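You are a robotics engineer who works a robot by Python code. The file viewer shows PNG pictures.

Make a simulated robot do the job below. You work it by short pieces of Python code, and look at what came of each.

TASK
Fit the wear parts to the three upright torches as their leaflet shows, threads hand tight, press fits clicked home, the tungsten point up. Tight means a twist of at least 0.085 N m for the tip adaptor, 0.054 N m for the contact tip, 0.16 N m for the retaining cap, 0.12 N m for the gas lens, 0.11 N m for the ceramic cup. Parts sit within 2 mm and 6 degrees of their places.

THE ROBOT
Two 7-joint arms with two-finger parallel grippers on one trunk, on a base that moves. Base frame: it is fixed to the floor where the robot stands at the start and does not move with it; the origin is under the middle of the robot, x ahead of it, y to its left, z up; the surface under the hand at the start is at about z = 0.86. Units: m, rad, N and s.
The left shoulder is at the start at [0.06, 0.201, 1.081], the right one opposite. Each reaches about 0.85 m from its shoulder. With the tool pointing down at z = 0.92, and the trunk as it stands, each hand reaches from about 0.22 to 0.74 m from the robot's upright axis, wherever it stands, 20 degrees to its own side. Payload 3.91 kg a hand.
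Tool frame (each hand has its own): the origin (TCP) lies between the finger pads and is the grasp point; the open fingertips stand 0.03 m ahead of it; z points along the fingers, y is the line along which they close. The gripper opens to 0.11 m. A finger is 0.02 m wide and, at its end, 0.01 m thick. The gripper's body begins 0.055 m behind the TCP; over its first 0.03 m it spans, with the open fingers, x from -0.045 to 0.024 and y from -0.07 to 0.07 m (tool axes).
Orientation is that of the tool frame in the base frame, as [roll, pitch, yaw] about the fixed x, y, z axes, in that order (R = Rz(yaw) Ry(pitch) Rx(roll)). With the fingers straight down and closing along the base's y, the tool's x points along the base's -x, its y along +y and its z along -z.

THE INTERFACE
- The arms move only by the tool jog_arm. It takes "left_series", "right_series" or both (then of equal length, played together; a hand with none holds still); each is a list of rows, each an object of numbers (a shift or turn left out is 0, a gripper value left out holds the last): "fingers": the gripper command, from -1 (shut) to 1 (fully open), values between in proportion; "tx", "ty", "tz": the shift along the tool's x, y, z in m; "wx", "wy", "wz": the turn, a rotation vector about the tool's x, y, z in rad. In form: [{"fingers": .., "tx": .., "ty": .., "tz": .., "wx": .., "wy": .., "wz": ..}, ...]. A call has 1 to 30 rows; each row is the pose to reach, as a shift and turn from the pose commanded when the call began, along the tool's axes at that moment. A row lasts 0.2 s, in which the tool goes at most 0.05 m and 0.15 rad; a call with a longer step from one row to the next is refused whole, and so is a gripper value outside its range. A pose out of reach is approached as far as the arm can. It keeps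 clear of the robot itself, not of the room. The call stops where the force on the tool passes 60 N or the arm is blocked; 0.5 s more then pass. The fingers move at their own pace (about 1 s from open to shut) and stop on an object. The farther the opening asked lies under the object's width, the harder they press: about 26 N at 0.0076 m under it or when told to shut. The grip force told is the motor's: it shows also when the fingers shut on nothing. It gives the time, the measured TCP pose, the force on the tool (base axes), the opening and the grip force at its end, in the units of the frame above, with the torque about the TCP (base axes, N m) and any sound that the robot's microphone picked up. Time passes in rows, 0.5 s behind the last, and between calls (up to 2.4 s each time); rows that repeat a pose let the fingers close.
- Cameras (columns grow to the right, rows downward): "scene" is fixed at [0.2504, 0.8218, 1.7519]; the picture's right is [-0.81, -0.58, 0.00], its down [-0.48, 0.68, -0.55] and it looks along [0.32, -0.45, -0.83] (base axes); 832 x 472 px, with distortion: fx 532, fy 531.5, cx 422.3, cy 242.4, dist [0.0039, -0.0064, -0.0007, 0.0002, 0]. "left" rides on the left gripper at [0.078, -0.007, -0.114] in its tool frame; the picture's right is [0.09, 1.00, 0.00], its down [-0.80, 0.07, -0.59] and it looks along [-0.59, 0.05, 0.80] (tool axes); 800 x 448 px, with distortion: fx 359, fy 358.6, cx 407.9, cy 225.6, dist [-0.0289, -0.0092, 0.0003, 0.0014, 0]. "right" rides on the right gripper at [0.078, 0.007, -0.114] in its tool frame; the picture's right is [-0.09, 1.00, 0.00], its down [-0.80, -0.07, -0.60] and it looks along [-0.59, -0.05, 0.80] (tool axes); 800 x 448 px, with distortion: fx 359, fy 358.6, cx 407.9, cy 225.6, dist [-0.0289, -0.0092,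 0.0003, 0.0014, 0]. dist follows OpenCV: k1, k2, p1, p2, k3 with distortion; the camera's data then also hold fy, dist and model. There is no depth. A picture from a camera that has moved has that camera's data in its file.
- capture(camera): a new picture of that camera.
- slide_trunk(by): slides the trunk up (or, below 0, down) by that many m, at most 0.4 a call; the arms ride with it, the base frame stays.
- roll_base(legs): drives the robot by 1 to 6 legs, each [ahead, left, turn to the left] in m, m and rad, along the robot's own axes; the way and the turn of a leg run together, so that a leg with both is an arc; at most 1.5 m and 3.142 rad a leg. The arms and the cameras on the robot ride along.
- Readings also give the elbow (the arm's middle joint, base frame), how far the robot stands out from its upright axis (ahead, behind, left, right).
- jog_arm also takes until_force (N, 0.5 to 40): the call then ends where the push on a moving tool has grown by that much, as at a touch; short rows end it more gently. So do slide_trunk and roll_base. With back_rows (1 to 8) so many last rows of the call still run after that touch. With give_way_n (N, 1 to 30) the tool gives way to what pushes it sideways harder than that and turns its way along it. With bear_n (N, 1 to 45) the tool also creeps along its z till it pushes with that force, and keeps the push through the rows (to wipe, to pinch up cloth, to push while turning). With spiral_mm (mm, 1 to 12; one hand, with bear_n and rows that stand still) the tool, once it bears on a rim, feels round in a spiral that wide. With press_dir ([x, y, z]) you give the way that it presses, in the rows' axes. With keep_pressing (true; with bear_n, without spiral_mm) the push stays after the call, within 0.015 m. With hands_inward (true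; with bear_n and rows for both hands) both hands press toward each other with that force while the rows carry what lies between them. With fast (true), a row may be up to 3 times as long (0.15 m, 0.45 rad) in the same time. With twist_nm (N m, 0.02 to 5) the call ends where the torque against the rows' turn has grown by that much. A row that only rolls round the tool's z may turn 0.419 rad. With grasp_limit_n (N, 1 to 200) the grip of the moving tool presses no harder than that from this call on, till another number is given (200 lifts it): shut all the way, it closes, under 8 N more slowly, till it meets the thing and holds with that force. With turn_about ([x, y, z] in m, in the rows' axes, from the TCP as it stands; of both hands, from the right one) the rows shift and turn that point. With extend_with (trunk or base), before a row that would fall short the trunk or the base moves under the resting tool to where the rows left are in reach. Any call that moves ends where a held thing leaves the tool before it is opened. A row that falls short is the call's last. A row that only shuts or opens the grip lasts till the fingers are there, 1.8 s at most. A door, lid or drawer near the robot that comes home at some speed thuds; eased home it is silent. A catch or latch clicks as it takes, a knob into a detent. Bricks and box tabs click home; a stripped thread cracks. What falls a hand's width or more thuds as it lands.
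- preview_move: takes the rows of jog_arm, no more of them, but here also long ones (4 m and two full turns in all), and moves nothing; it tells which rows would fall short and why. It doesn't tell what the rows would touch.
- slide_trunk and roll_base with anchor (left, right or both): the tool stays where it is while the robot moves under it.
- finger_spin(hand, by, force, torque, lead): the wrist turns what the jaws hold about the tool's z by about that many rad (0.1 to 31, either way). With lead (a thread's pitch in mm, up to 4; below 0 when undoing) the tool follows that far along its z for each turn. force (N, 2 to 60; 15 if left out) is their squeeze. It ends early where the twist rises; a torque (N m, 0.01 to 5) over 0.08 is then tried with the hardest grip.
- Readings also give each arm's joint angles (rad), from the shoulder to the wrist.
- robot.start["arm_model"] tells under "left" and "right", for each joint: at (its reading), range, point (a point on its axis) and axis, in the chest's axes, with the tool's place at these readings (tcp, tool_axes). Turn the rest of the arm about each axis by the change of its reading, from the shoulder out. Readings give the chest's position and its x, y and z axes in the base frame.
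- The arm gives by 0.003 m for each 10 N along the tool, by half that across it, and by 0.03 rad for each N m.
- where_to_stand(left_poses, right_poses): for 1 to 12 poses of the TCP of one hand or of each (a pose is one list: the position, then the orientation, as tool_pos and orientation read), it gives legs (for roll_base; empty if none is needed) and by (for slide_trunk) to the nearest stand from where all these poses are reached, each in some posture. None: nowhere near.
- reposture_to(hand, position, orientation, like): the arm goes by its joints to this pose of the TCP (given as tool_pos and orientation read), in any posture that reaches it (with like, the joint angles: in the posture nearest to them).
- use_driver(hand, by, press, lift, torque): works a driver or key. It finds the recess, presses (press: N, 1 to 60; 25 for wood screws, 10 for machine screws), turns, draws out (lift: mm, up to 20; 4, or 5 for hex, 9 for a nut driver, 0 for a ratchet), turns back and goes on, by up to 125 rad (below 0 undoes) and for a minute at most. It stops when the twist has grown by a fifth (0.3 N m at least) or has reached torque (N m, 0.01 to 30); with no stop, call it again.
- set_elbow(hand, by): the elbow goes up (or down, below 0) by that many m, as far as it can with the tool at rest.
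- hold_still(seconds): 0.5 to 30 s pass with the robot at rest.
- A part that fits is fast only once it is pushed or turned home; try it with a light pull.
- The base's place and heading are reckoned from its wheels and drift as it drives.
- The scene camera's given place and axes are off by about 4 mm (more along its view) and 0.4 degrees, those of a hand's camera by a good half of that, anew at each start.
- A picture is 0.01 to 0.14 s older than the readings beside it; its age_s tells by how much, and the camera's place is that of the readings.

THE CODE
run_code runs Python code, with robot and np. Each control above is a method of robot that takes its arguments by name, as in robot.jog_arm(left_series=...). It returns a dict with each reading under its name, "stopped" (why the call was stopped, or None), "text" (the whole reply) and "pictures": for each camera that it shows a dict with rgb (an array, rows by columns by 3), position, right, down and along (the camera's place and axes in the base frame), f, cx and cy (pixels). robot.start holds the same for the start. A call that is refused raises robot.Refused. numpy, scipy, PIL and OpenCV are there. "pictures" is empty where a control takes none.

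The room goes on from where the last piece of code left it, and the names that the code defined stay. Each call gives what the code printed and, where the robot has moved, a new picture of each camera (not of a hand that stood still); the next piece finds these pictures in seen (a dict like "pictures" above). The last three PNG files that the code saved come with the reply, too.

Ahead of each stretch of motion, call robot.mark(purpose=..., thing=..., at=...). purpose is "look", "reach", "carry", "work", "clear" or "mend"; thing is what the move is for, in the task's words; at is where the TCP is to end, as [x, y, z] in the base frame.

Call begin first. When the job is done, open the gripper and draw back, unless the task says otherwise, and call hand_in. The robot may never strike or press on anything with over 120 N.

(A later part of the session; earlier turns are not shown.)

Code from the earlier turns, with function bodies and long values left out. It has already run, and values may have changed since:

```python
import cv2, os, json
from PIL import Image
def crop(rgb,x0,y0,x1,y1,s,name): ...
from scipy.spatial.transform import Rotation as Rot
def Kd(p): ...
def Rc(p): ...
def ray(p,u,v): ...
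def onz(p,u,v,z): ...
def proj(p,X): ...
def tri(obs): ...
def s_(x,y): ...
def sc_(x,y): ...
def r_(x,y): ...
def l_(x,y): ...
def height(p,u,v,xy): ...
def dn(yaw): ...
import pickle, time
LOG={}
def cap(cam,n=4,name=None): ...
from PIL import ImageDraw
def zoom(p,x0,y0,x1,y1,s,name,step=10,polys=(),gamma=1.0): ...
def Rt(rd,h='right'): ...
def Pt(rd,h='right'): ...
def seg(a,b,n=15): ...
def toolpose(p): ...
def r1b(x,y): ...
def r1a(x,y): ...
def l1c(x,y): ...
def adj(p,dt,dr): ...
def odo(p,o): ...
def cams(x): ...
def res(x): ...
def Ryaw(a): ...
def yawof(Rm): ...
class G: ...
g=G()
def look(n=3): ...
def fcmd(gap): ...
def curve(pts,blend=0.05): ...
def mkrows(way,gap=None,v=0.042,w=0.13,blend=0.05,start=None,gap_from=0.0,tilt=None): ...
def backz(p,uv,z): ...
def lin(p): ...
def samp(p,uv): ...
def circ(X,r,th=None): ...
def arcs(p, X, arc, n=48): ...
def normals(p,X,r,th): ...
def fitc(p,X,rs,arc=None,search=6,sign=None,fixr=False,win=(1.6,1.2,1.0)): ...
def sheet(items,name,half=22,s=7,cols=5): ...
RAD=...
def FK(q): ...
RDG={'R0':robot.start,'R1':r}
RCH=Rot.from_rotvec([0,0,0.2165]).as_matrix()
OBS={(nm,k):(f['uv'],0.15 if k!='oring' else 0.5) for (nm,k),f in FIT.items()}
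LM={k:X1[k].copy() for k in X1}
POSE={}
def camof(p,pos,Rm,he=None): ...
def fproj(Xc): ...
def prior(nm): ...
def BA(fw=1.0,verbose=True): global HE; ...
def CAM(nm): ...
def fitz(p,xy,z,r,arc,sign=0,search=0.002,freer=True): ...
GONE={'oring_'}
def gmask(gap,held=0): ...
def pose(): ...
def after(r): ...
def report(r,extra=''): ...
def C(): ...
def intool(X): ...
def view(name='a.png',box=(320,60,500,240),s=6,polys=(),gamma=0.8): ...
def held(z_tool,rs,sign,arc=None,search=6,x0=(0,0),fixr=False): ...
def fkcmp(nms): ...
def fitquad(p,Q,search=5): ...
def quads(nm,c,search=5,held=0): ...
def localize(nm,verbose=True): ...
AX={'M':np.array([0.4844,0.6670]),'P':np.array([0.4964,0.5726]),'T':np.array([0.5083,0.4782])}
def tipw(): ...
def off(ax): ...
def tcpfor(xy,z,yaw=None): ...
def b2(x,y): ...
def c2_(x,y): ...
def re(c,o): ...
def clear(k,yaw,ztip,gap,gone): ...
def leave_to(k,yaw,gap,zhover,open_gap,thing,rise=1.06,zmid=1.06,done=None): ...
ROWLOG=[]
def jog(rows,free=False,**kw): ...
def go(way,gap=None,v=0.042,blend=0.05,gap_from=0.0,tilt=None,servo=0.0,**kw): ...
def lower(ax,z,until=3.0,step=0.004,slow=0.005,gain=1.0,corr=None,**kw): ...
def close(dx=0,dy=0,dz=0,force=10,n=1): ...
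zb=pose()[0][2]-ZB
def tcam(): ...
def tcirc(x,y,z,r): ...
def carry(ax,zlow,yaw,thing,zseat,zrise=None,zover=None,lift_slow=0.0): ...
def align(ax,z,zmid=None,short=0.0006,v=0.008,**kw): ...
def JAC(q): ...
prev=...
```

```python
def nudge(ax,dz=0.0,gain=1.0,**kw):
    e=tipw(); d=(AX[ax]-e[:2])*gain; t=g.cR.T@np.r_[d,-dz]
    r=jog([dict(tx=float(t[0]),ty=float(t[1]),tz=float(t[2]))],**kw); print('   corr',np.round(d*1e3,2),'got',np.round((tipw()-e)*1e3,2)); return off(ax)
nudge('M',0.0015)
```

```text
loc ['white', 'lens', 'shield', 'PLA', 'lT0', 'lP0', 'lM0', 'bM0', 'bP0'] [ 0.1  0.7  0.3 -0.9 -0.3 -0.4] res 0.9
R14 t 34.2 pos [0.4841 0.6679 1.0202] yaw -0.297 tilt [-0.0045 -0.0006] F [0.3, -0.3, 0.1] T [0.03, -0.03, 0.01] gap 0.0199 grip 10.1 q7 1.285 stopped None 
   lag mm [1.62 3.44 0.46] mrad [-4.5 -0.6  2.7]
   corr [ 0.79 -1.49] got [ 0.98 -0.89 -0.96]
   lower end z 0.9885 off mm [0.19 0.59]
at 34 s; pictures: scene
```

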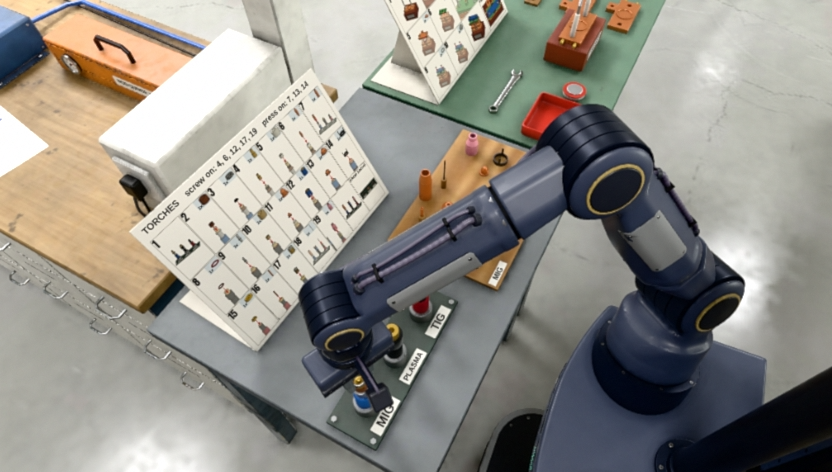

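```python
lower('M',0.9745,gain=0.8,until=2.5,step=0.003)
view(box=(360,120,460,230),s=9)
```

```text
loc ['white', 'lens', 'shield', 'PLA', 'lT0', 'lP0', 'lM0', 'bM0', 'bP0'] [-0.5  0.6  0.1 -0.5 -0.6 -0.3] res 1.0
R15 t 35.5 pos [0.4846 0.6663 1.016 ] yaw -0.298 tilt [-0.004  0.   ] F [0.5, 0.0, 0.6] T [0.01, 0.0, -0.01] gap 0.0199 grip 9.7 q7 1.283 stopped stopped in row 4 (right hand): the force on the tool changed by as much as was asked; the commanded pose now lies on the row's line, as far along as the tool got 
   > stopped in row 4 (right hand): the force on the tool changed by as much as was asked; the commanded pose now lies on the row's line, as far along as the tool got
   lag mm [2.25 2.36 0.  ] mrad [-4.   0.   2.3]
   lower end z 0.9843 off mm [ 0.66 -0.94]
at 36 s; pictures: scene, right, a.png
```

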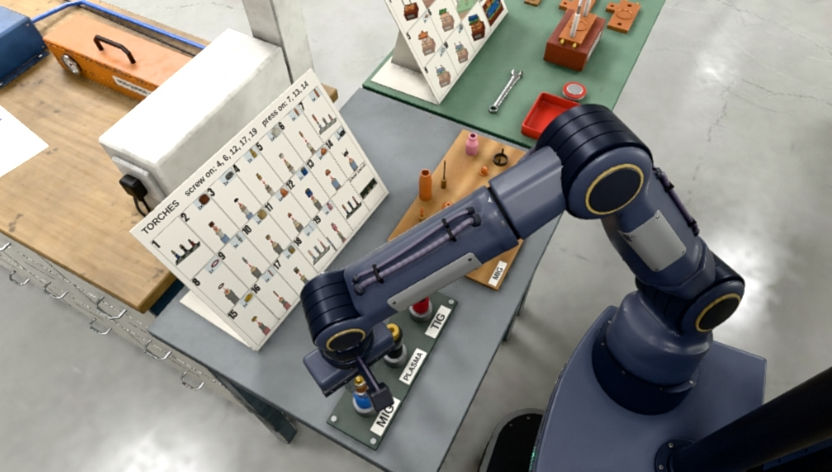

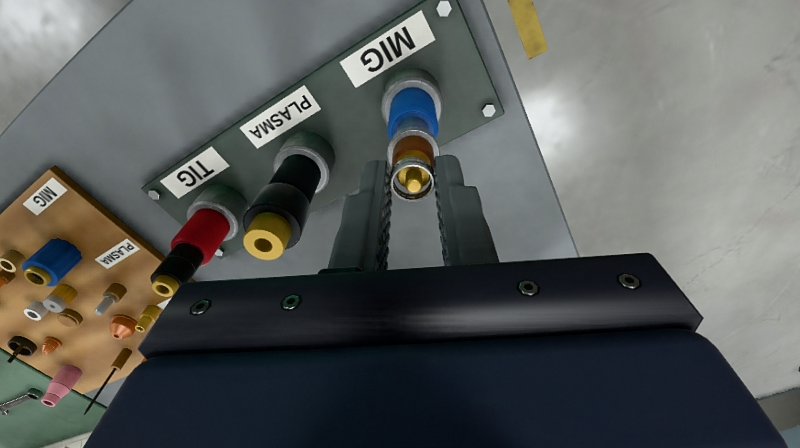

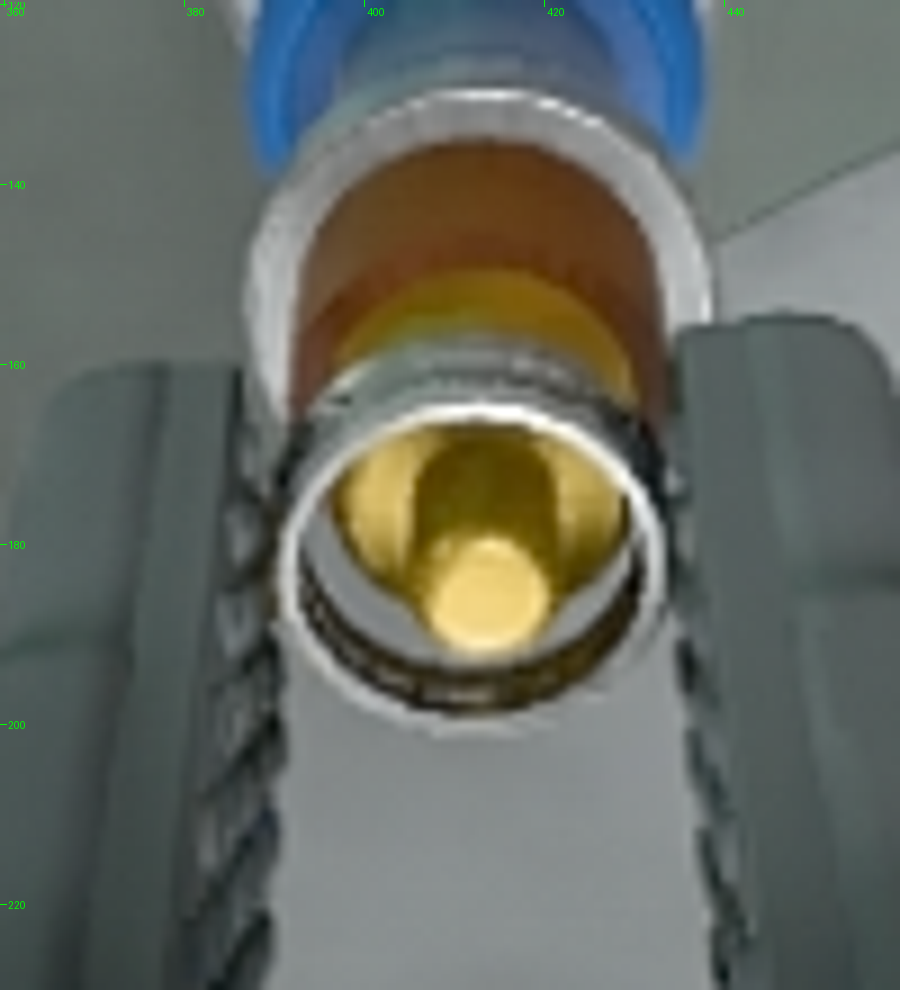

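```python
def Q(nm): return np.array(RDG[nm]['right_joint angles'])
for a,b in (('R3','R4'),('R4','R5'),('R6','R7'),('R7','R8'),('R9','R10'),('R10','R11'),('R12','R13'),('R13','R14'),('R14','R15')):
    J=JAC((Q(a)+Q(b))/2); dx=np.r_[POSE[b][0]-POSE[a][0],Rot.from_matrix(POSE[b][1]@POSE[a][1].T).as_rotvec()]
    n=np.linalg.svd(J)[2][-1]; n*=np.sign(n[0])
    print(a,b,'dx',np.round(dx*1e3,1),'dq',np.round((Q(b)-Q(a))*1e3),'minnorm',np.round(np.linalg.pinv(J)@dx*1e3),'null',round(n@(Q(b)-Q(a))*1e3,1))
for nm in ('R4','R9','R13'):
    J=JAC(Q(nm)); n=np.linalg.svd(J)[2][-1]; print(nm,'null',np.round(n*np.sign(n[0]),2)); print(np.round(np.linalg.pinv(J)[:,:3].T,2))
```

```text
R3 R4 dx [ -0.7  -3.4 -39.7   0.1  -0.3   0.7] dq [ 44.  66.  16.  16.  21. -89. -21.] minnorm [ 45.  66.  16.  17.  20. -89. -22.] null -0.4
R4 R5 dx [-0.1  2.5  0.6 -6.9 -1.1 -0.4] dq [-12.  -1.  -5.   5.  -6.  -4.  10.] minnorm [-12.  -1.  -6.   7.  -6.  -5.  12.] null -0.2
R6 R7 dx [  2.9   2.7 -17.7  -1.1   1.1  -0.3] dq [  9.  27.  -1.   9.   0. -38.  -2.] minnorm [ 10.  30.  -1.   8.  -1. -38.  -1.] null -1.1
R7 R8 dx [ -0.5  -0.1 -26.5  -0.7  -0.5   0.1] dq [ 10.  34.  -4.  37.  -4. -70.   4.] minnorm [ 10.  31.  -3.  37.  -4. -70.   5.] null -0.9
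R9 R10 dx [ -0.1   3.7 -18.   -0.6   0.1  -0.1] dq [ 12.  37.   7.  12.   8. -47.   0.] minnorm [ 11.  37.   6.  13.   9. -49.   1.] null 0.7
R10 R11 dx [ 1.1 -0.8 -1.3 -0.4  3.5 -0.2] dq [ 4.  7.  0. -9.  2.  5. -2.] minnorm [ 3.  7.  1. -8.  1.  4. -1.] null -0.7
R12 R13 dx [ -4.6  -0.8 -11.4  -0.6  -0.4  -0.4] dq [ -1.   3.  -2.  34.  -2. -36.   9.] minnorm [ -2.   4.  -1.  34.  -2. -37.  10.] null -0.2
R13 R14 dx [ 1.  -0.9 -1.   0.4 -0.   0.8] dq [ 3.  0.  0.  1.  0. -4. -3.] minnorm [ 3.  0. -0.  2. -1. -3. -3.] null -0.1
R14 R15 dx [ 0.5 -1.6 -4.2  0.5  0.6 -0.4] dq [  4.   2.  -1.  11.   0. -12.  -2.] minnorm [  4.   2.  -1.  10.  -1. -13.  -2.] null -0.7
R4 null [ 0.37 -0.12  0.62 -0.   -0.56  0.    0.38]
[[ 0.52  2.3   0.47 -4.52  0.54  2.3   0.24]
 [-2.24 -0.04 -0.23  1.43 -0.29 -0.74  2.13]
 [-0.97 -1.8  -0.42 -0.26 -0.49  2.16  0.34]]
R9 null [ 0.46 -0.1   0.64 -0.   -0.48  0.03  0.37]
[[ 0.11  2.16  0.57 -3.73  0.72  1.79  0.28]
 [-2.54 -0.22 -0.28  1.72 -0.69 -0.81  2.7 ]
 [-1.17 -2.06 -0.43 -0.41 -0.67  2.56  0.54]]
R13 null [ 0.4  -0.03  0.67  0.   -0.52  0.07  0.35]
[[ 1.58  1.42 -0.12 -3.14 -0.06  1.28 -1.8 ]
 [-0.81  2.41  0.31 -3.55  0.34  1.4   0.79]
 [-0.41 -1.15  0.12 -1.43  0.15  2.63 -0.16]]
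at 36 s; pictures: none, as the robot has not moved
```

```python
def lower(ax,z,until=3.0,step=0.004,slow=0.005,gain=1.0,corr=None,first=None,**kw):
    e=tipw(); lat=np.r_[(AX[ax]-e[:2])*gain if corr is None else corr,0]; D=e[2]-z
    ds=[] if first is None else [first]; d=first or 0; n0=len(ds)
    while d<D-1e-6:
        st=0.0015 if (D-d<=slow+1e-6 or len(ds)==n0) else min(step,max(D-slow-d,0.0015))
        d=min(D,d+st); ds.append(d)
    assert len(ds)<=30,len(ds)
    rows=[dict(zip(('tx','ty','tz'),map(float,g.cR.T@(lat-[0,0,d])))) for d in ds]
    r=jog(rows,until_force=until,**kw); print('   corr',np.round(lat[:2]*1e3,2),'got',np.round((tipw()-e)*1e3,2)); off(ax); return r
lower('M',0.9735,gain=0.8,until=3,step=0.002,first=-0.0003)
view(box=(360,120,460,230),s=9)
```

```text
loc ['white', 'shield', 'lT0', 'lP0', 'lM0', 'bM0', 'bP0'] [ 0.1  0.3  0.2  1.1  0.3 -0.6] res 0.8
R16 t 37.7 pos [0.4842 0.6669 1.0076] yaw -0.297 tilt [-0.0043  0.0002] F [-1.4, 0.5, 0.9] T [0.02, 0.02, 0.01] gap 0.0199 grip 10.4 q7 1.285 stopped stopped in row 8 (right hand): the force on the tool changed by as much as was asked; the commanded pose now lies on the row's line, as far along as the tool got 
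   > stopped in row 8 (right hand): the force on the tool changed by as much as was asked; the commanded pose now lies on the row's line, as far along as the tool got
   lag mm [2.37 2.13 0.  ] mrad [-4.3  0.2  2.8]
   corr [-0.53  0.75] got [-0.41  0.52 -8.4 ]
   lower end z 0.9759 off mm [ 0.25 -0.43]
at 38 s; pictures: scene, right, a.png
```

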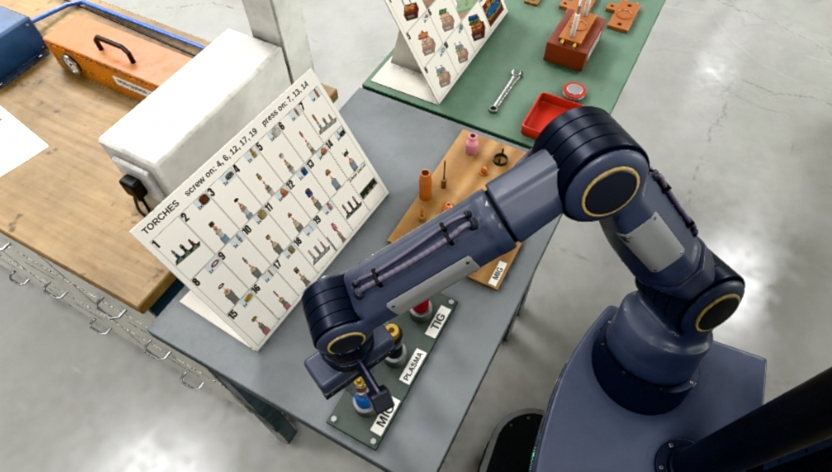

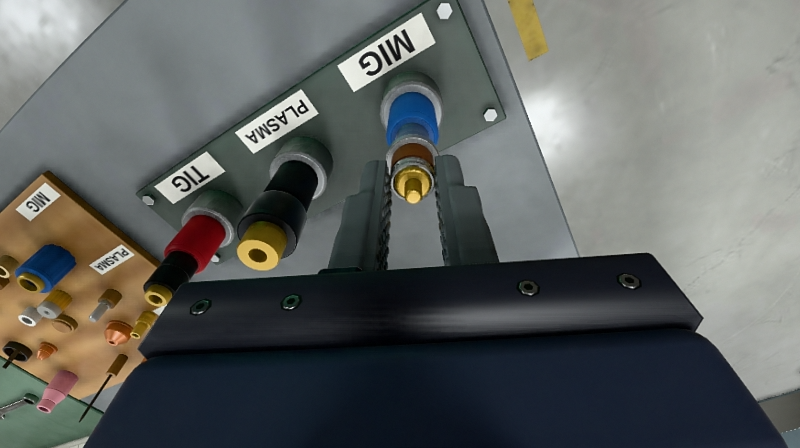

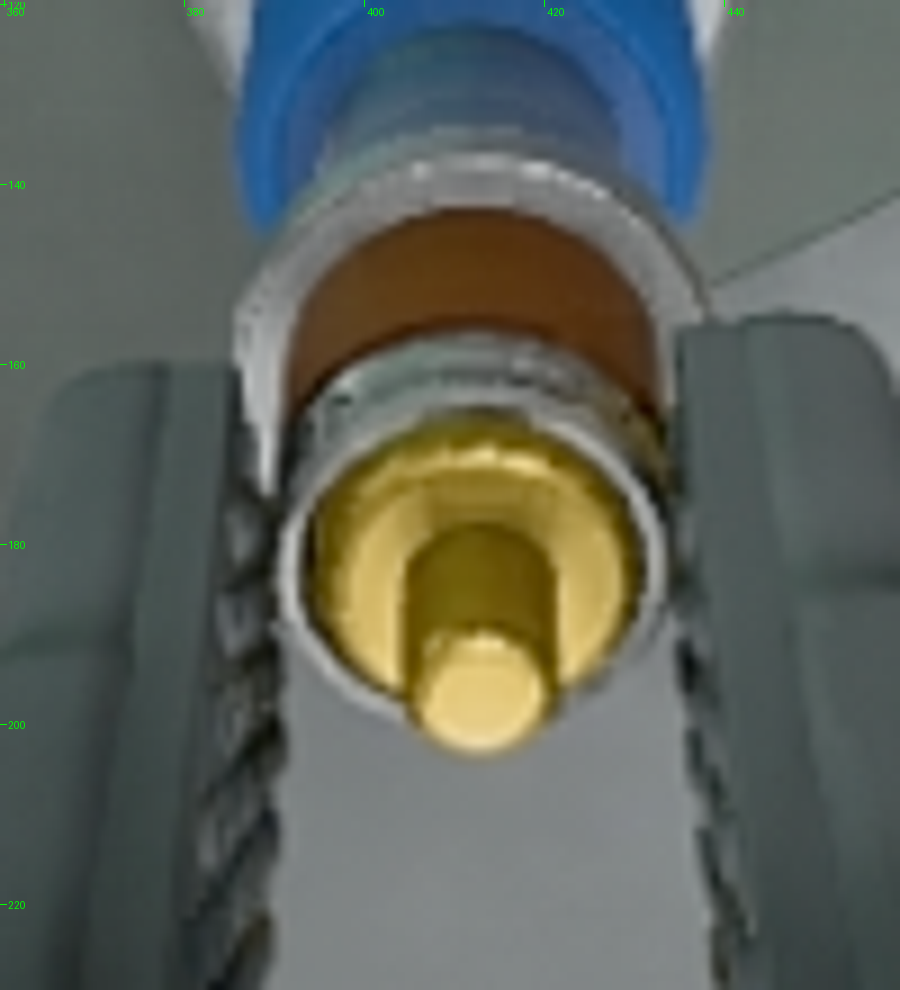

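```python
f=fitc(C(),np.r_[AX['M'],0.9935],[0.0031],arc=[60,300],sign=[-1],search=4); print('pin',f['X'],f['r'],height(C(),*f['uv'],AX['M']))
def leave_to(k,yaw,gap,zhover,open_gap,thing,rise=1.06,zmid=1.06,done=None,opened=False,via=None):
    """open, rise, and fly to over part k"""
    y0=yawof(g.cR); X=LM[k]; g.cp[:2]=pose()[0][:2]-0.001; p=g.cp.copy()
    robot.mark(purpose='clear',thing=done,at=[float(p[0]),float(p[1]),rise])
    if not opened: robot.jog_arm(right_series=[dict(fingers=fcmd(open_gap))])
    g.held=0
    robot.mark(purpose='reach',thing=thing,at=[float(X[0]),float(X[1]),zhover])
    way=[[p[0],p[1],rise,y0],[X[0],X[1],zmid,yaw],[X[0],X[1],zhover,yaw]]
    return go(way,gap,blend=[min(0.03,(rise-p[2])*.45),0.06],gap_from=0.25)
leave_to('adaptor',0.0,0.028,0.8944+0.03+0.012,0.032,'brass tip adaptor (step 4)',rise=1.07,zmid=1.045,done='spring ring')
view(box=(350,90,470,210),s=8)
def side(c,xy,z0,z1,hw=0.02,k=12000):
    d=np.array(xy[:2])-c['position'][:2]; d/=np.linalg.norm(d); t=np.array([d[1],-d[0]])
    a=np.arange(-hw,hw,1/k);z=np.arange(z1,z0,-1/k);A,Z=np.meshgrid(a,z)
    X=np.c_[xy[0]+A.ravel()*t[0],xy[1]+A.ravel()*t[1],Z.ravel()]; uv=fproj((X-c['position'])@Rc(c)).astype(np.float32).reshape(*A.shape,2)
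    im=Image.fromarray(cv2.remap((255*(c['rgb']/255.)**.8).astype(np.uint8),uv[...,0],uv[...,1],cv2.INTER_CUBIC)); dr=ImageDraw.Draw(im)
    for zz in np.arange(np.ceil(z0*200)/200,z1,.005): Y=(z1-zz)*k; dr.line([0,Y,12,Y],fill=(0,255,0)); dr.text((14,Y-5),'%.3f'%zz,fill=(0,255,0)); dr.line([hw*k-3,Y,hw*k+3,Y],fill=(0,255,255))
    for aa in np.arange(-.015,.0151,.005): Xp=(aa+hw)*k; dr.line([Xp,0,Xp,10],fill=(0,255,0))
    return im
def hcat(ims,name):
    o=Image.new('RGB',(sum(i.width for i in ims),max(i.height for i in ims)));x=0
    for i in ims: o.paste(i,(x,0));x+=i.width
    o.save(name)
hcat([side(CAM(n),LM['adaptor'],0.855,0.905,0.016) for n in ('R0','R1','R8','R16')],'b.png')
```

```text
pin [0.48525361 0.6668174  0.9935    ] [0.00290006] [0.48444891 0.66712709 0.9948866 ]
   loc ['white', 'lens', 'shield', 'pink', 'collet', 'bT0'] [-0.  -0.3  0.  -1.   0.2 -2.3] res 3.0
R17 t 41.9 pos [0.5925 0.3047 0.9382] yaw -0.006 tilt [-0.0006  0.0037] F [-0.9, -0.7, 0.1] T [0.01, 0.03, -0.04] gap 0.0278 grip 0.0 q7 0.234 stopped None 
   lag mm [ 1.47 -1.6   1.76] mrad [-0.6  3.7 -5.9]
   err mm [ 1.47 -1.6   1.76] rows 14
at 42 s; pictures: scene, right, a.png, b.png
```

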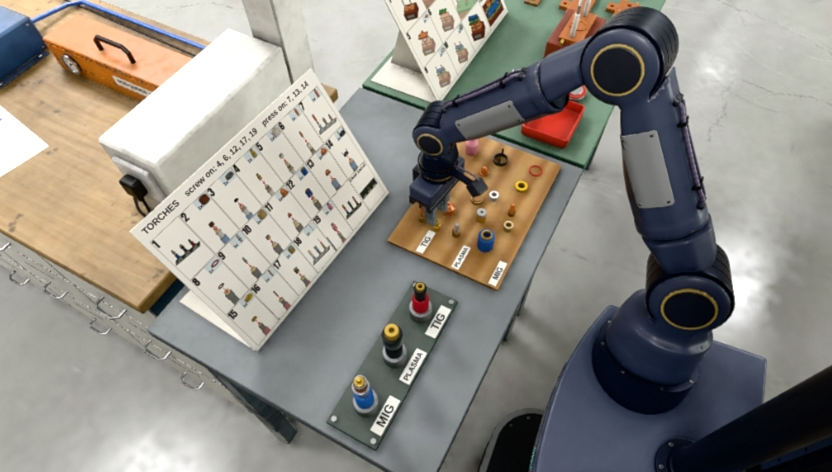

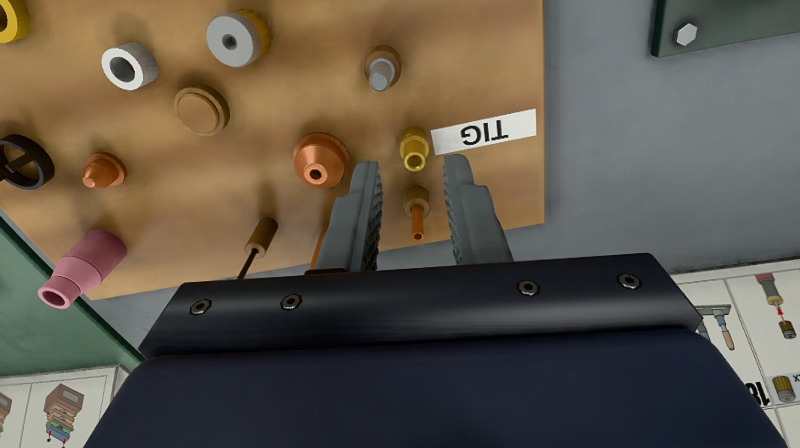

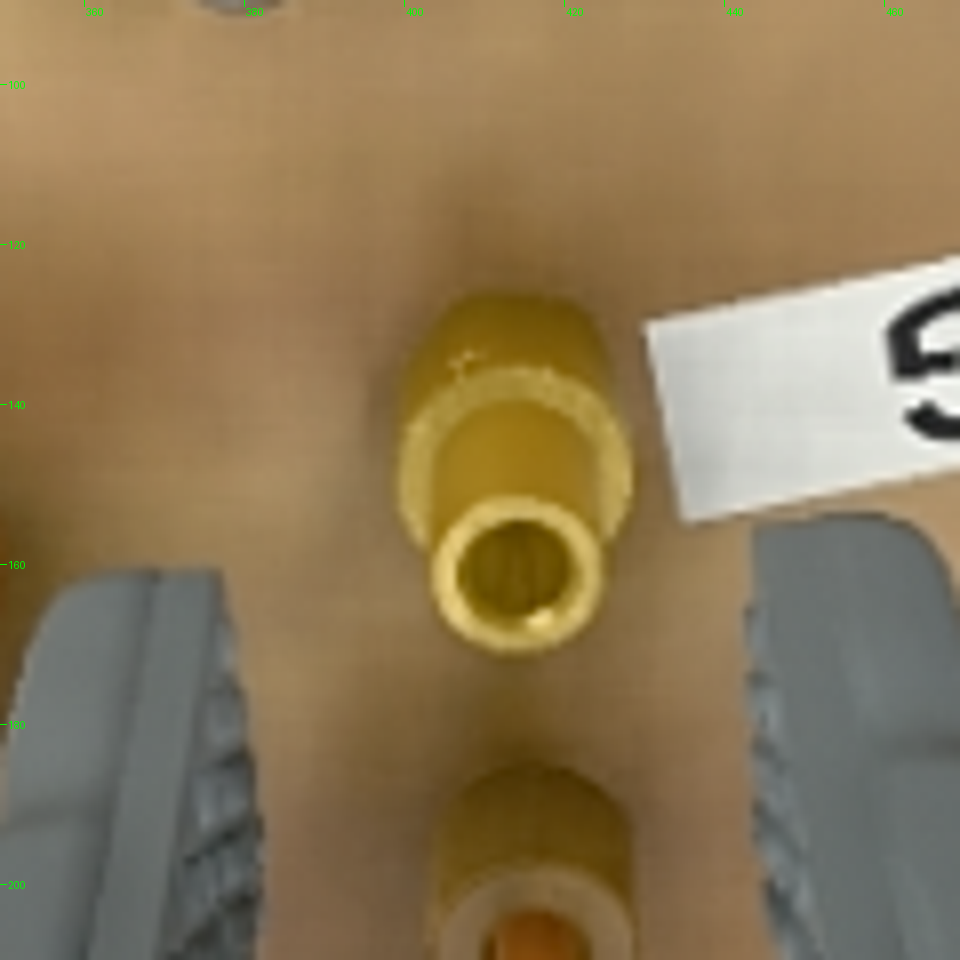

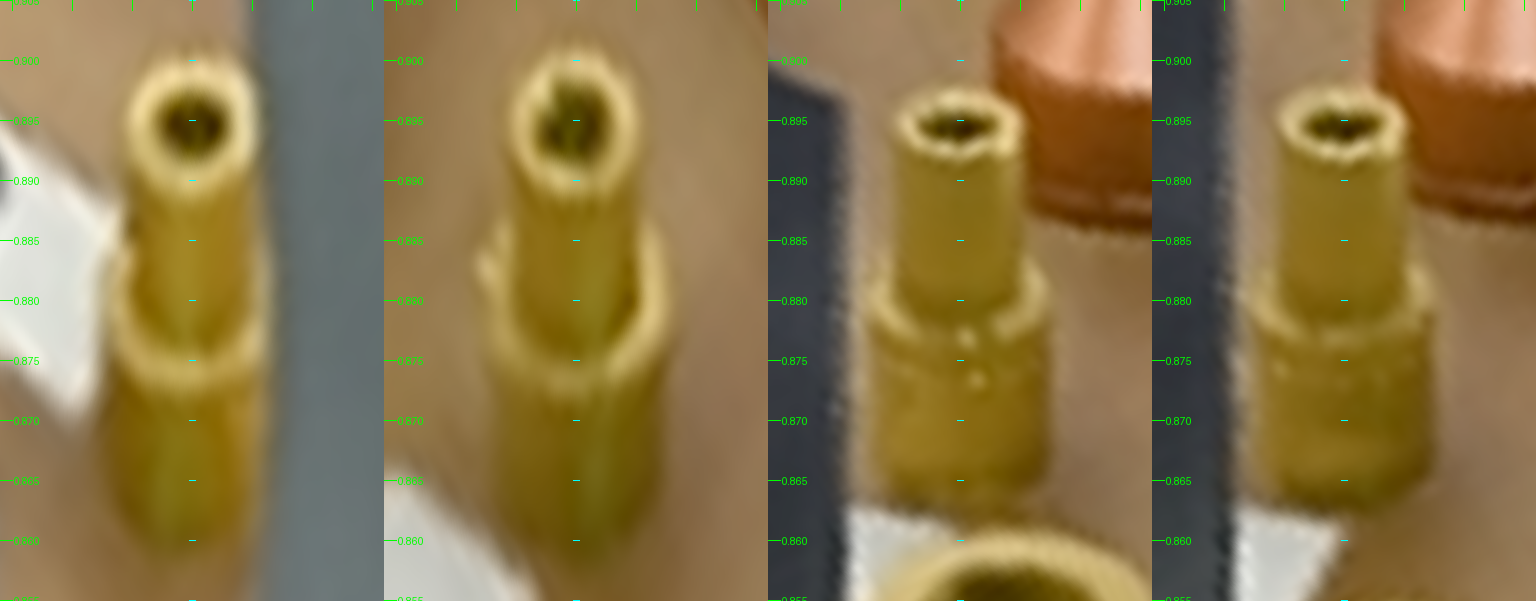

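```python
RAD['adaptor']=([.0035,.0052],[1,-1])
for nm in ('R17','R2','R1'):
    f=fitc(CAM(nm),LM['adaptor'],RAD['adaptor'][0],sign=[1,-1],search=3); OBS[nm,'adaptor']=(f['uv'],.15 if nm=='R17' else .3); print(nm,f['X'],f['r'],f['rms'])
t0=time.time(); BA(verbose=False); print(time.time()-t0)
for k in ('adaptor','PLA','TIG','flange','pink','collet','white','lM0','lP0','lT0','bT0','bM0','bP0'): print(k,np.round(LM[k],4))
```

```text
R17 [0.59147733 0.30616631 0.89443385] [0.00374576 0.00509825] 0.06554499790036655
R2 [0.59134453 0.30635295 0.89443385] [0.00359516 0.00504152] 0.10904724583077856
R1 [0.59125686 0.30621962 0.89443385] [0.00312705 0.00545326] 0.22946158877250816
HE [ 1.6  -1.72 -2.21 -0.65  1.1  -0.08] +- [0.34 0.17 0.78 0.84 1.26 0.66] fg [0.55 0.87 0.27] rms px 0.055 fing [ 0.1 -0.3  0.   0.3 -0.1 -0.1 -0.  -0.1  0.1  0.3  0.3  0.3]
dp rms [0.34 0.42 0.27 0.65 0.35 0.47] outliers []
1.4330480098724365
adaptor [0.5913 0.3067 0.895 ]
PLA [0.4962 0.5726 0.9798]
TIG [0.5081 0.4783 0.9699]
flange [0.484  0.6668 0.9634]
pink [0.6463 0.0885 0.9173]
collet [0.6281 0.3051 0.9071]
white [0.5372 0.1734 0.88  ]
lM0 [0.4426 0.6291 0.8666]
lP0 [0.4544 0.5353 0.8677]
lT0 [0.4667 0.4404 0.8668]
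bT0 [0.5869 0.316  0.8673]
bM0 [0.4322 0.2961 0.8671]
bP0 [0.5095 0.306  0.8671]
at 42 s; pictures: none, as the robot has not moved
```

```python
AX={'M':np.array([0.4842,0.6669]),'P':LM['PLA'][:2].copy(),'T':LM['TIG'][:2].copy()}; ZB=0.8670
def descend(k,ztip,v=0.012,short=0.0005,xoff=0.0,**kw):
    p,Rm=pose(); X=LM[k]; d=X[:2]-(Rm@[xoff,0,0])[:2]-p[:2]; n=np.linalg.norm(d); d=d*max(0,n-short)/n if n>2*short else d*.5
    dz=ztip+0.03-p[2]; y=yawof(g.cR)
    r=jog(mkrows([np.r_[g.cp+np.r_[d,dz*.4],y],np.r_[g.cp+np.r_[d,dz],y]],v=v,blend=0.003,start=(g.cp,g.cR)),free=True,**kw)
    t=intool(X); print('   part in tool',np.round(t*1e3,2),'tips z %.4f'%(pose()[0][2]-.03)); return t
t=descend('adaptor',0.8830)
f=fitc(C(),LM['adaptor'],RAD['adaptor'][0],sign=[1,-1],search=3);print(np.round(intool(f['X'])*1e3,2))
view(box=(350,120,470,230),s=8,polys=[f['pts']])
```

```text
loc ['white', 'lens', 'shield', 'bT0'] [-0.4 -1.1 -0.  -0.5  0.1 -0.9] res 0.9
R18 t 43.8 pos [0.5907 0.309  0.9115] yaw -0.004 tilt [-0.0003  0.0018] F [-1.8, 0.6, 1.2] T [0.01, -0.02, 0.04] gap 0.0278 grip 0.0 q7 0.244 stopped None 
   lag mm [0.45 1.82 0.18] mrad [-0.3  1.8 -4.3]
   part in tool [-0.6  -2.34 16.46] tips z 0.8815
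[-0.66 -2.22 16.46]
at 44 s; pictures: scene, right, a.png
```

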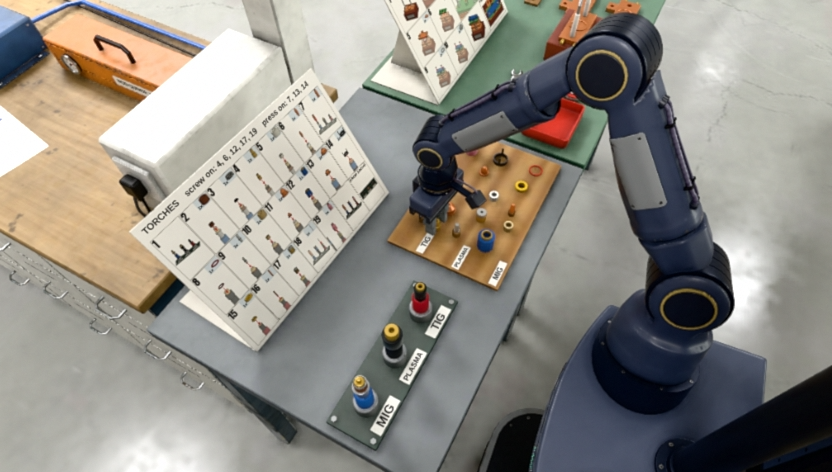

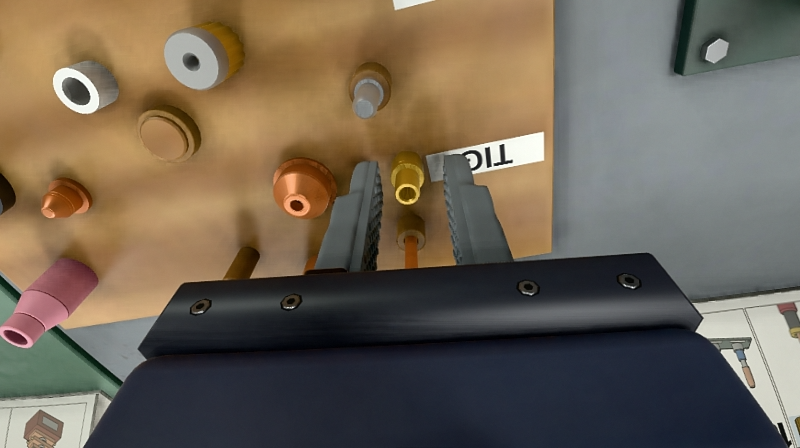

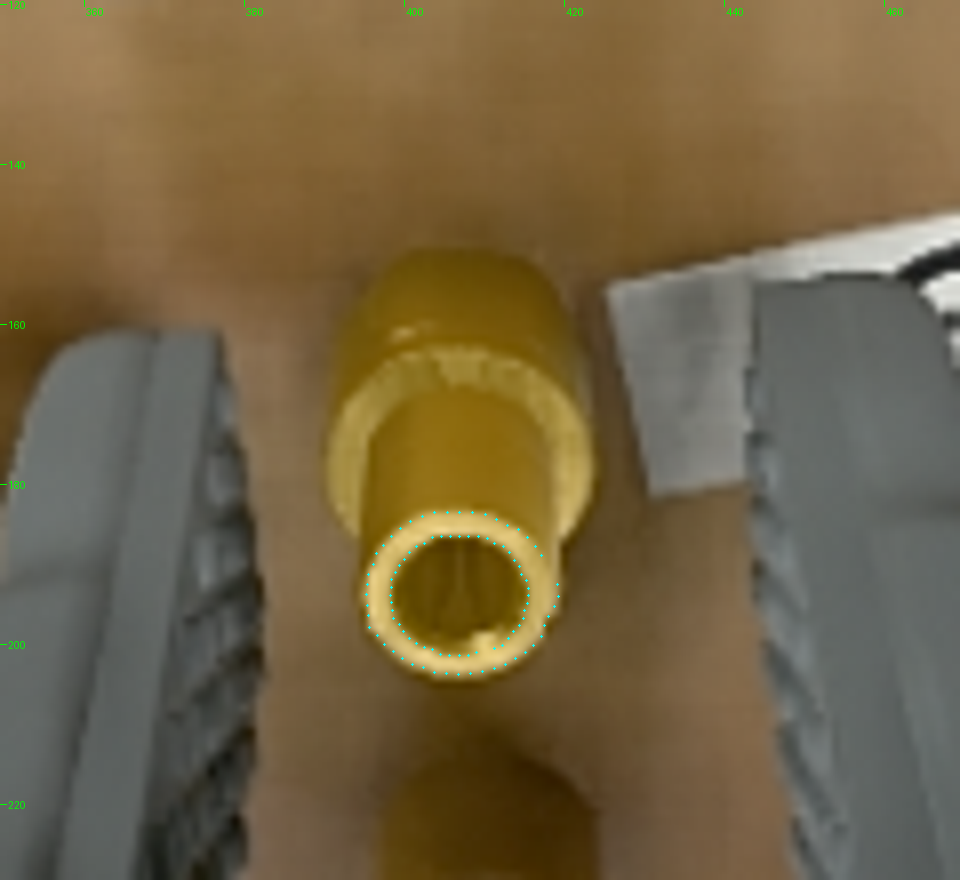

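```python
for a,b in (('R15','R16'),('R17','R18')):
    J=JAC((Q(a)+Q(b))/2); dx=np.r_[POSE[b][0]-POSE[a][0],Rot.from_matrix(POSE[b][1]@POSE[a][1].T).as_rotvec()]
    n=np.linalg.svd(J)[2][-1]; n*=np.sign(n[0])
    print(a,b,'dx',np.round(dx*1e3,1),'dq',np.round((Q(b)-Q(a))*1e3),'minnorm',np.round(np.linalg.pinv(J)@dx*1e3),'null',round(n@(Q(b)-Q(a))*1e3,1))
fkcmp(['R16','R17','R18'])
for nm in ('R17','R18'): print(nm,RDG[nm]['right_tool_pos'],toolpose(LOG[nm])[0],POSE[nm][0],RDG[nm]['time'])
for nm,cp,cR,lag in ROWLOG:
    J=JAC(Q(nm)); l=np.r_[POSE[nm][0]-cp,Rot.from_matrix(POSE[nm][1]@cR.T).as_rotvec()]
    print(nm,np.round(l*1e3,1),'joint lag',np.round(np.linalg.pinv(J)@l*1e3,1))
c=robot.capture(camera='right'); print(c['text'],c['taken'],c['pictures']['right']['position'],g.p['position'])
```

```text
R15 R16 dx [-0.4  0.5 -8.4 -0.3  0.3  0.6] dq [  1.  10.  -2.   9.   0. -21.   2.] minnorm [  3.  11.  -1.  10.  -1. -21.   2.] null -2.0
R17 R18 dx [ -1.9   3.8 -26.9  -0.5  -1.4  -0. ] dq [ 11.  53.  -3.  19.  -3. -75.  10.] minnorm [ 10.  52.  -4.  22.  -5. -75.  13.] null -1.1
R16 [-0.737, 0.867, -0.108, 1.367, -0.213, 1.138, 1.285] FK-pose [-2.4 -3.5  2.3] [ 4.4 -1.2 -1.8] [-0.525, 0.065] [0.0582, 0.4878, 1.0812]
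R17 [-0.016, 0.581, -0.229, 1.67, -0.29, 0.864, 0.234] FK-pose [-2.6 -2.5  1. ] [ 1.2 -2.2 -0.7] [-0.525, 0.065] [0.0587, 0.4875, 1.0812]
R18 [-0.005, 0.634, -0.232, 1.689, -0.293, 0.789, 0.244] FK-pose [-1.8 -2.3  1. ] [ 2.5 -3.1  0.8] [-0.525, 0.065] [0.0587, 0.4875, 1.0812]
R17 [0.5924, 0.3054, 0.9385] [0.59262665 0.30459579 0.93775814] [0.59258489 0.30515837 0.93837633] 41.9
R18 [0.5912, 0.3105, 0.912] [0.59100033 0.30969381 0.91097647] [0.59069616 0.30900006 0.91147207] 43.8
R10 [ 0.3  1.5  1.   1.4 -0.4  1.1] joint lag [-3.3 -2.2  0.6  1.  -0.2  2.   1.9]
R11 [1.4 1.6 1.  1.1 3.1 0.9] joint lag [-4.5  1.8  0.2 -5.4 -0.4  8.4  4. ]
R12 [ 3.1  1.9 -0.1 -4.6  0.1  2.6] joint lag [  2.2  11.6  -0.3 -20.1  -1.4  11.7  -5.4]
R13 [ 1.6  2.5 -0.1 -5.2 -0.2  2.2] joint lag [ -1.2  11.   -0.2 -17.5  -1.3  10.9  -1.4]
R14 [ 1.8  3.1  0.5 -4.7 -0.2  3. ] joint lag [ -1.3  11.8   0.3 -20.6  -1.   12.9  -2.1]
R15 [ 2.4  2.   0.  -4.2  0.2  2.6] joint lag [  1.1  10.4   0.1 -17.9  -1.   10.8  -3.9]
R16 [ 2.5  1.8  0.1 -4.5  0.5  3.1] joint lag [  1.6  10.    0.2 -17.9  -1.   11.4  -4.9]
R17 [ 1.3 -0.9  1.7  0.2  3.3 -4.3] joint lag [ 1.8  0.4  0.4 -9.3  3.3 11.1 -1.2]
R18 [ 0.4  1.5  0.2 -0.3  1.8 -4.3] joint lag [-3.7  2.6 -0.5 -3.3  1.5  3.6  6.5]
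taken  [0.5132 0.3169 1.0251] [0.5132 0.3169 1.0251]
at 44 s; pictures: none, as the robot has not moved
```

```python
def shift(dx,dy,dz=0,n=2,**kw):
    p,Rm=pose(); r=jog([dict(tx=float(dx),ty=float(dy),tz=float(dz))]*n,**kw); print('   asked',np.round(np.array([dx,dy,dz])*1e3,2),'got',np.round((pose()[0]-p)@Rm*1e3,2)); return r
shift(-0.0005,-0.0018,-0.001)
print('in tool',np.round(intool(LM['adaptor'])*1e3,2))
```

```text
loc ['white', 'lens', 'shield', 'bT0'] [-0.4 -0.9  0.  -0.5  0.  -1.5] res 0.9
R19 t 44.3 pos [0.5906 0.307  0.9131] yaw -0.004 tilt [0.0005 0.0034] F [0.1, 0.0, -0.1] T [0.01, 0.02, 0.03] gap 0.0278 grip 0.0 q7 0.241 stopped None 
   lag mm [-0.26  1.32  0.78] mrad [ 0.5  3.4 -4.5]
   asked [-0.5 -1.8 -1. ] got [ 0.14 -2.03 -1.62]
in tool [-0.76 -0.33 18.08]
at 44 s; pictures: scene
```

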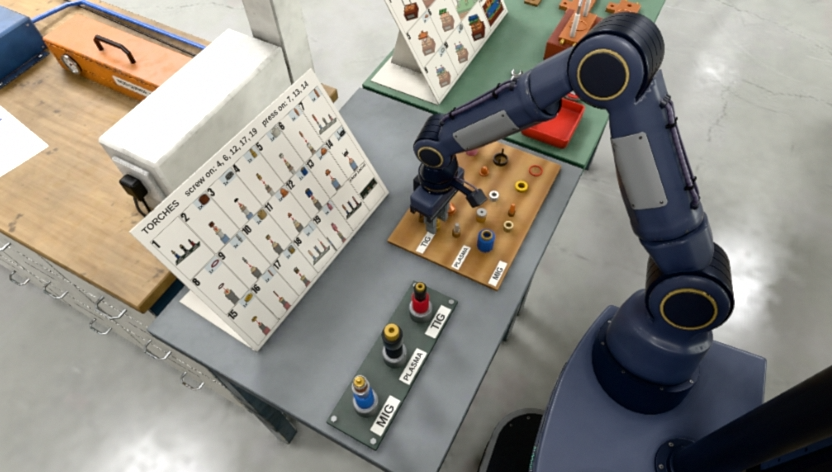

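```python
GONE.add('adaptor'); g.held=0.017
close(-0.0006,-0.0001,0,force=24)
zt=pose()[0][2]-LM['adaptor'][2]; zb=pose()[0][2]-ZB
f=held(zt,[.0037,.0051],[1,-1]); print(zt,zb)
view(box=(360,130,460,220),s=10,polys=[f['pts'],tcirc(f['t'][0],f['t'][1],zb,.0075)])
```

```text
loc ['white', 'lens', 'shield', 'pink'] [ 0.4 -0.1  0.5 -0.4  0.  -1.5] res 0.5
R20 t 45.4 pos [0.5911 0.3057 0.9134] yaw -0.004 tilt [-0.0005  0.0029] F [-0.5, -0.1, 0.7] T [-0.02, -0.02, -0.03] gap 0.01 grip 26.1 q7 0.237 stopped None 
   > right_mean force: [0.33, -0.24, -0.03]
   lag mm [-0.32  0.11  1.06] mrad [-0.5  2.9 -4.1]
   held [-0.25 -0.01 18.37] r [3.74 5.11] rms 0.08 91
0.018365511877856844 0.04637303203821641
at 45 s; pictures: scene, right, a.png
```

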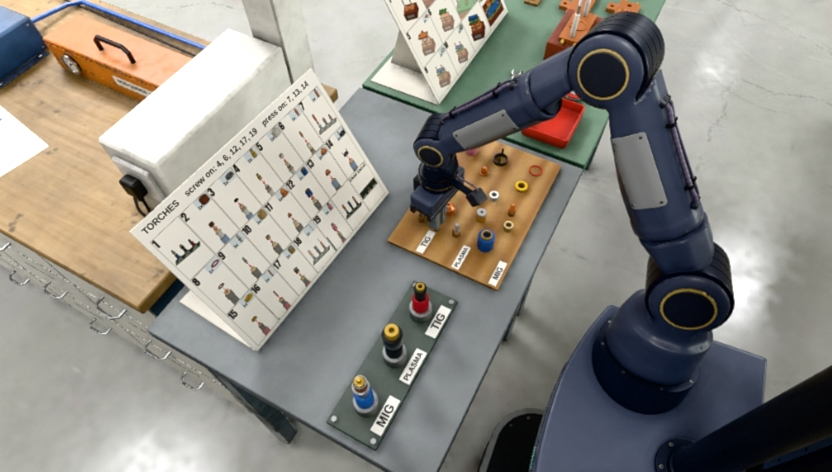

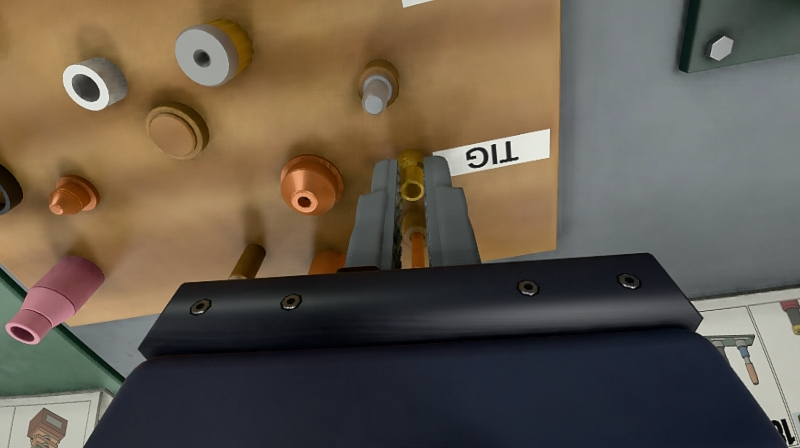

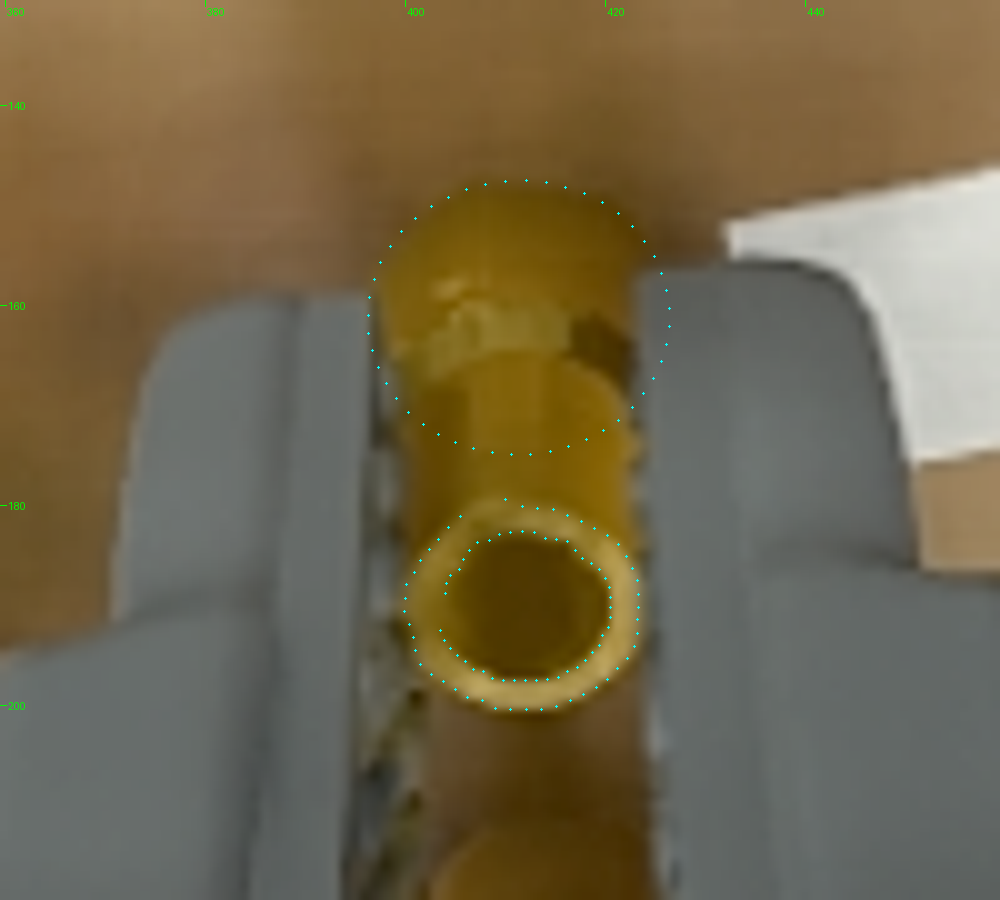

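```python
g.tip=np.array([-0.00025,0,zb])
carry('M',1.009,0.0,'tip adaptor onto the MIG torch',0.987,zrise=1.06)
f=held(zt,[.0037,.0051],[1,-1])
view(box=(360,110,460,220),s=9,polys=[f['pts'],tcirc(f['t'][0],f['t'][1],zb,.0075)])
```

```text
loc ['shield', 'TIG', 'PLA', 'lT0', 'lP0', 'lM0', 'bP0', 'bT0'] [ 0.2 -0.3 -0.1 -0.5 -0.5  0.4] res 1.1
R21 t 49.6 pos [0.4852 0.6676 1.0565] yaw -0.004 tilt [-0.0009  0.0024] F [0.5, -0.7, 0.1] T [0.0, -0.02, 0.02] gap 0.01 grip 25.8 q7 1.007 stopped None 
   lag mm [1.22 0.7  1.13] mrad [-0.9  2.4 -3.7]
   err mm [1.22 0.7  1.13] rows 15
   lower end z 1.0101 off mm [1.11 0.66]
   held [-3.6   0.1  18.37] r [3.98 4.95] rms 0.16 34
at 50 s; pictures: scene, right, a.png
```

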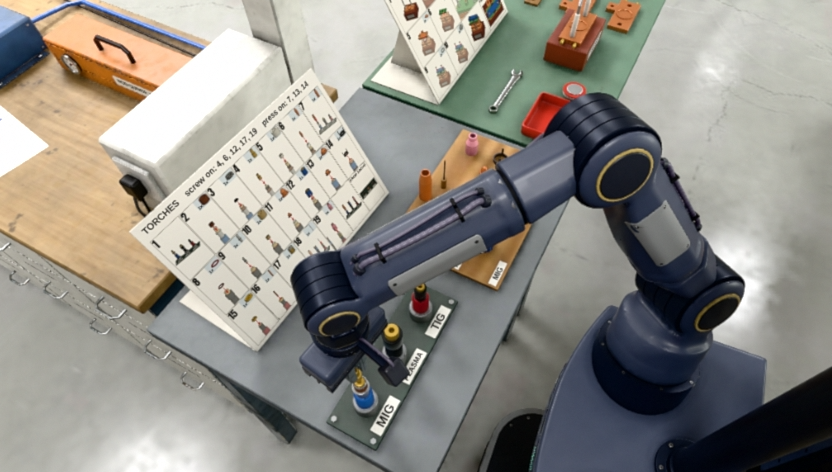

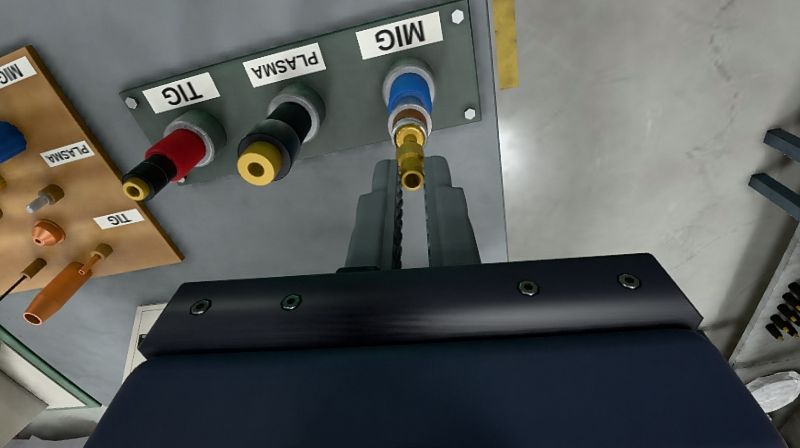

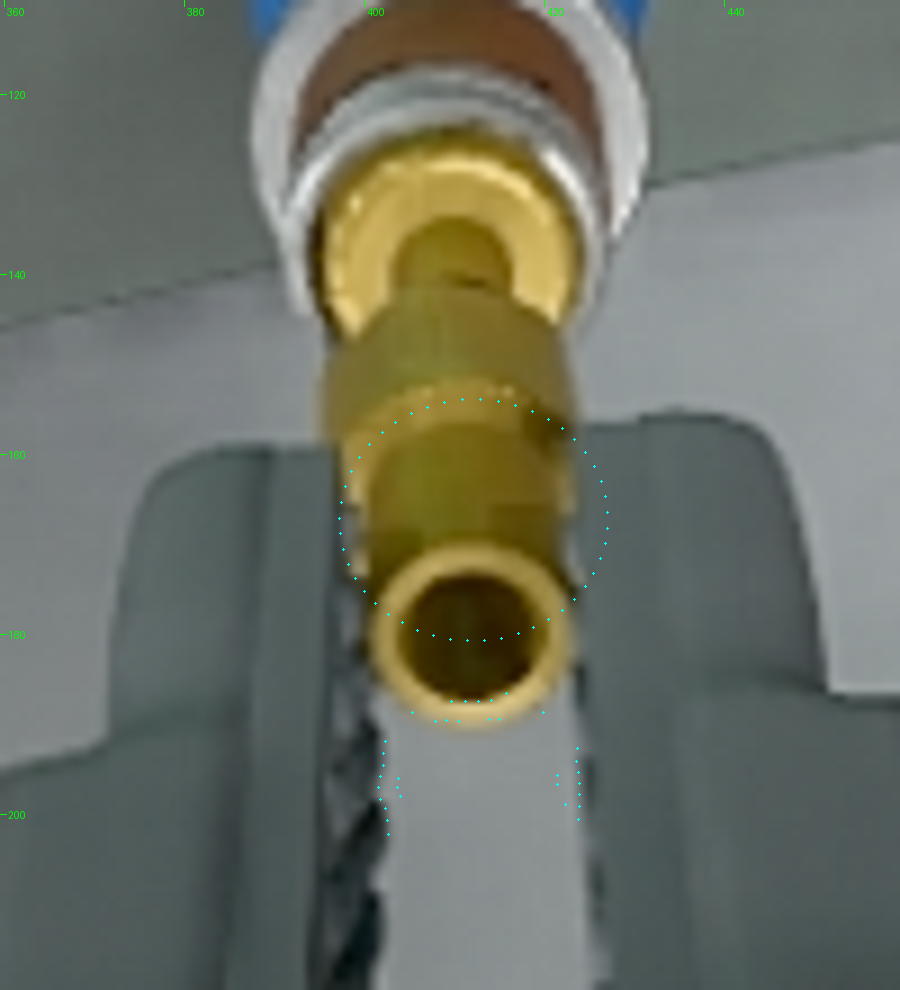

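```python
p_new=cap('right',2)
keep=g.p
for lab,p in (('call',g.p),('seen',seen['right']),('new',p_new)):
    g.p=dict(p); g.p.pop('_lin',None)
    f=held(0.026,[.0037,.0051],[1,-1],search=4); print(lab,f['uv'],p['position'])
g.p=keep
Ln=cap('left',4); zoom(Ln,140,150,220,240,10,'b.png',10)
Sn=cap('scene',4); zoom(Sn,330,345,395,420,12,'c.png',10)
for z in (0.018,0.022,0.026,0.030): f=held(z,[.0037,.0051],[1,-1],search=12)
f=held(0.026,[.0037,.0051],[1,-1],search=4)
view(box=(380,120,440,200),s=12,polys=[f['pts'],tcirc(f['t'][0],f['t'][1],0.026+0.028,.0075),tcirc(f['t'][0],f['t'][1],0.026+0.014,.0075)])
```

```text
held [ 0.54  0.14 26.  ] r [3.72 4.98] rms 0.08 95
call [411.94752966 180.23806492] [0.4079 0.6744 1.1702]
   held [ 0.53  0.14 26.  ] r [3.72 4.98] rms 0.08 95
seen [411.94417299 180.23985288] [0.4079 0.6744 1.1702]
   held [ 0.54  0.14 26.  ] r [3.72 4.98] rms 0.08 95
new [411.95093684 180.23816625] [0.4079 0.6744 1.1702]
   held [ 4.98  0.43 18.  ] r [3.51 4.7 ] rms 0.08 95
   held [ 2.76  0.29 22.  ] r [3.61 4.84] rms 0.08 95
   held [ 0.54  0.14 26.  ] r [3.72 4.98] rms 0.08 95
   held [-1.69 -0.   30.  ] r [3.82 5.12] rms 0.09 95
   held [ 0.54  0.14 26.  ] r [3.72 4.98] rms 0.08 95
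at 50 s; pictures: b.png, c.png, a.png
```

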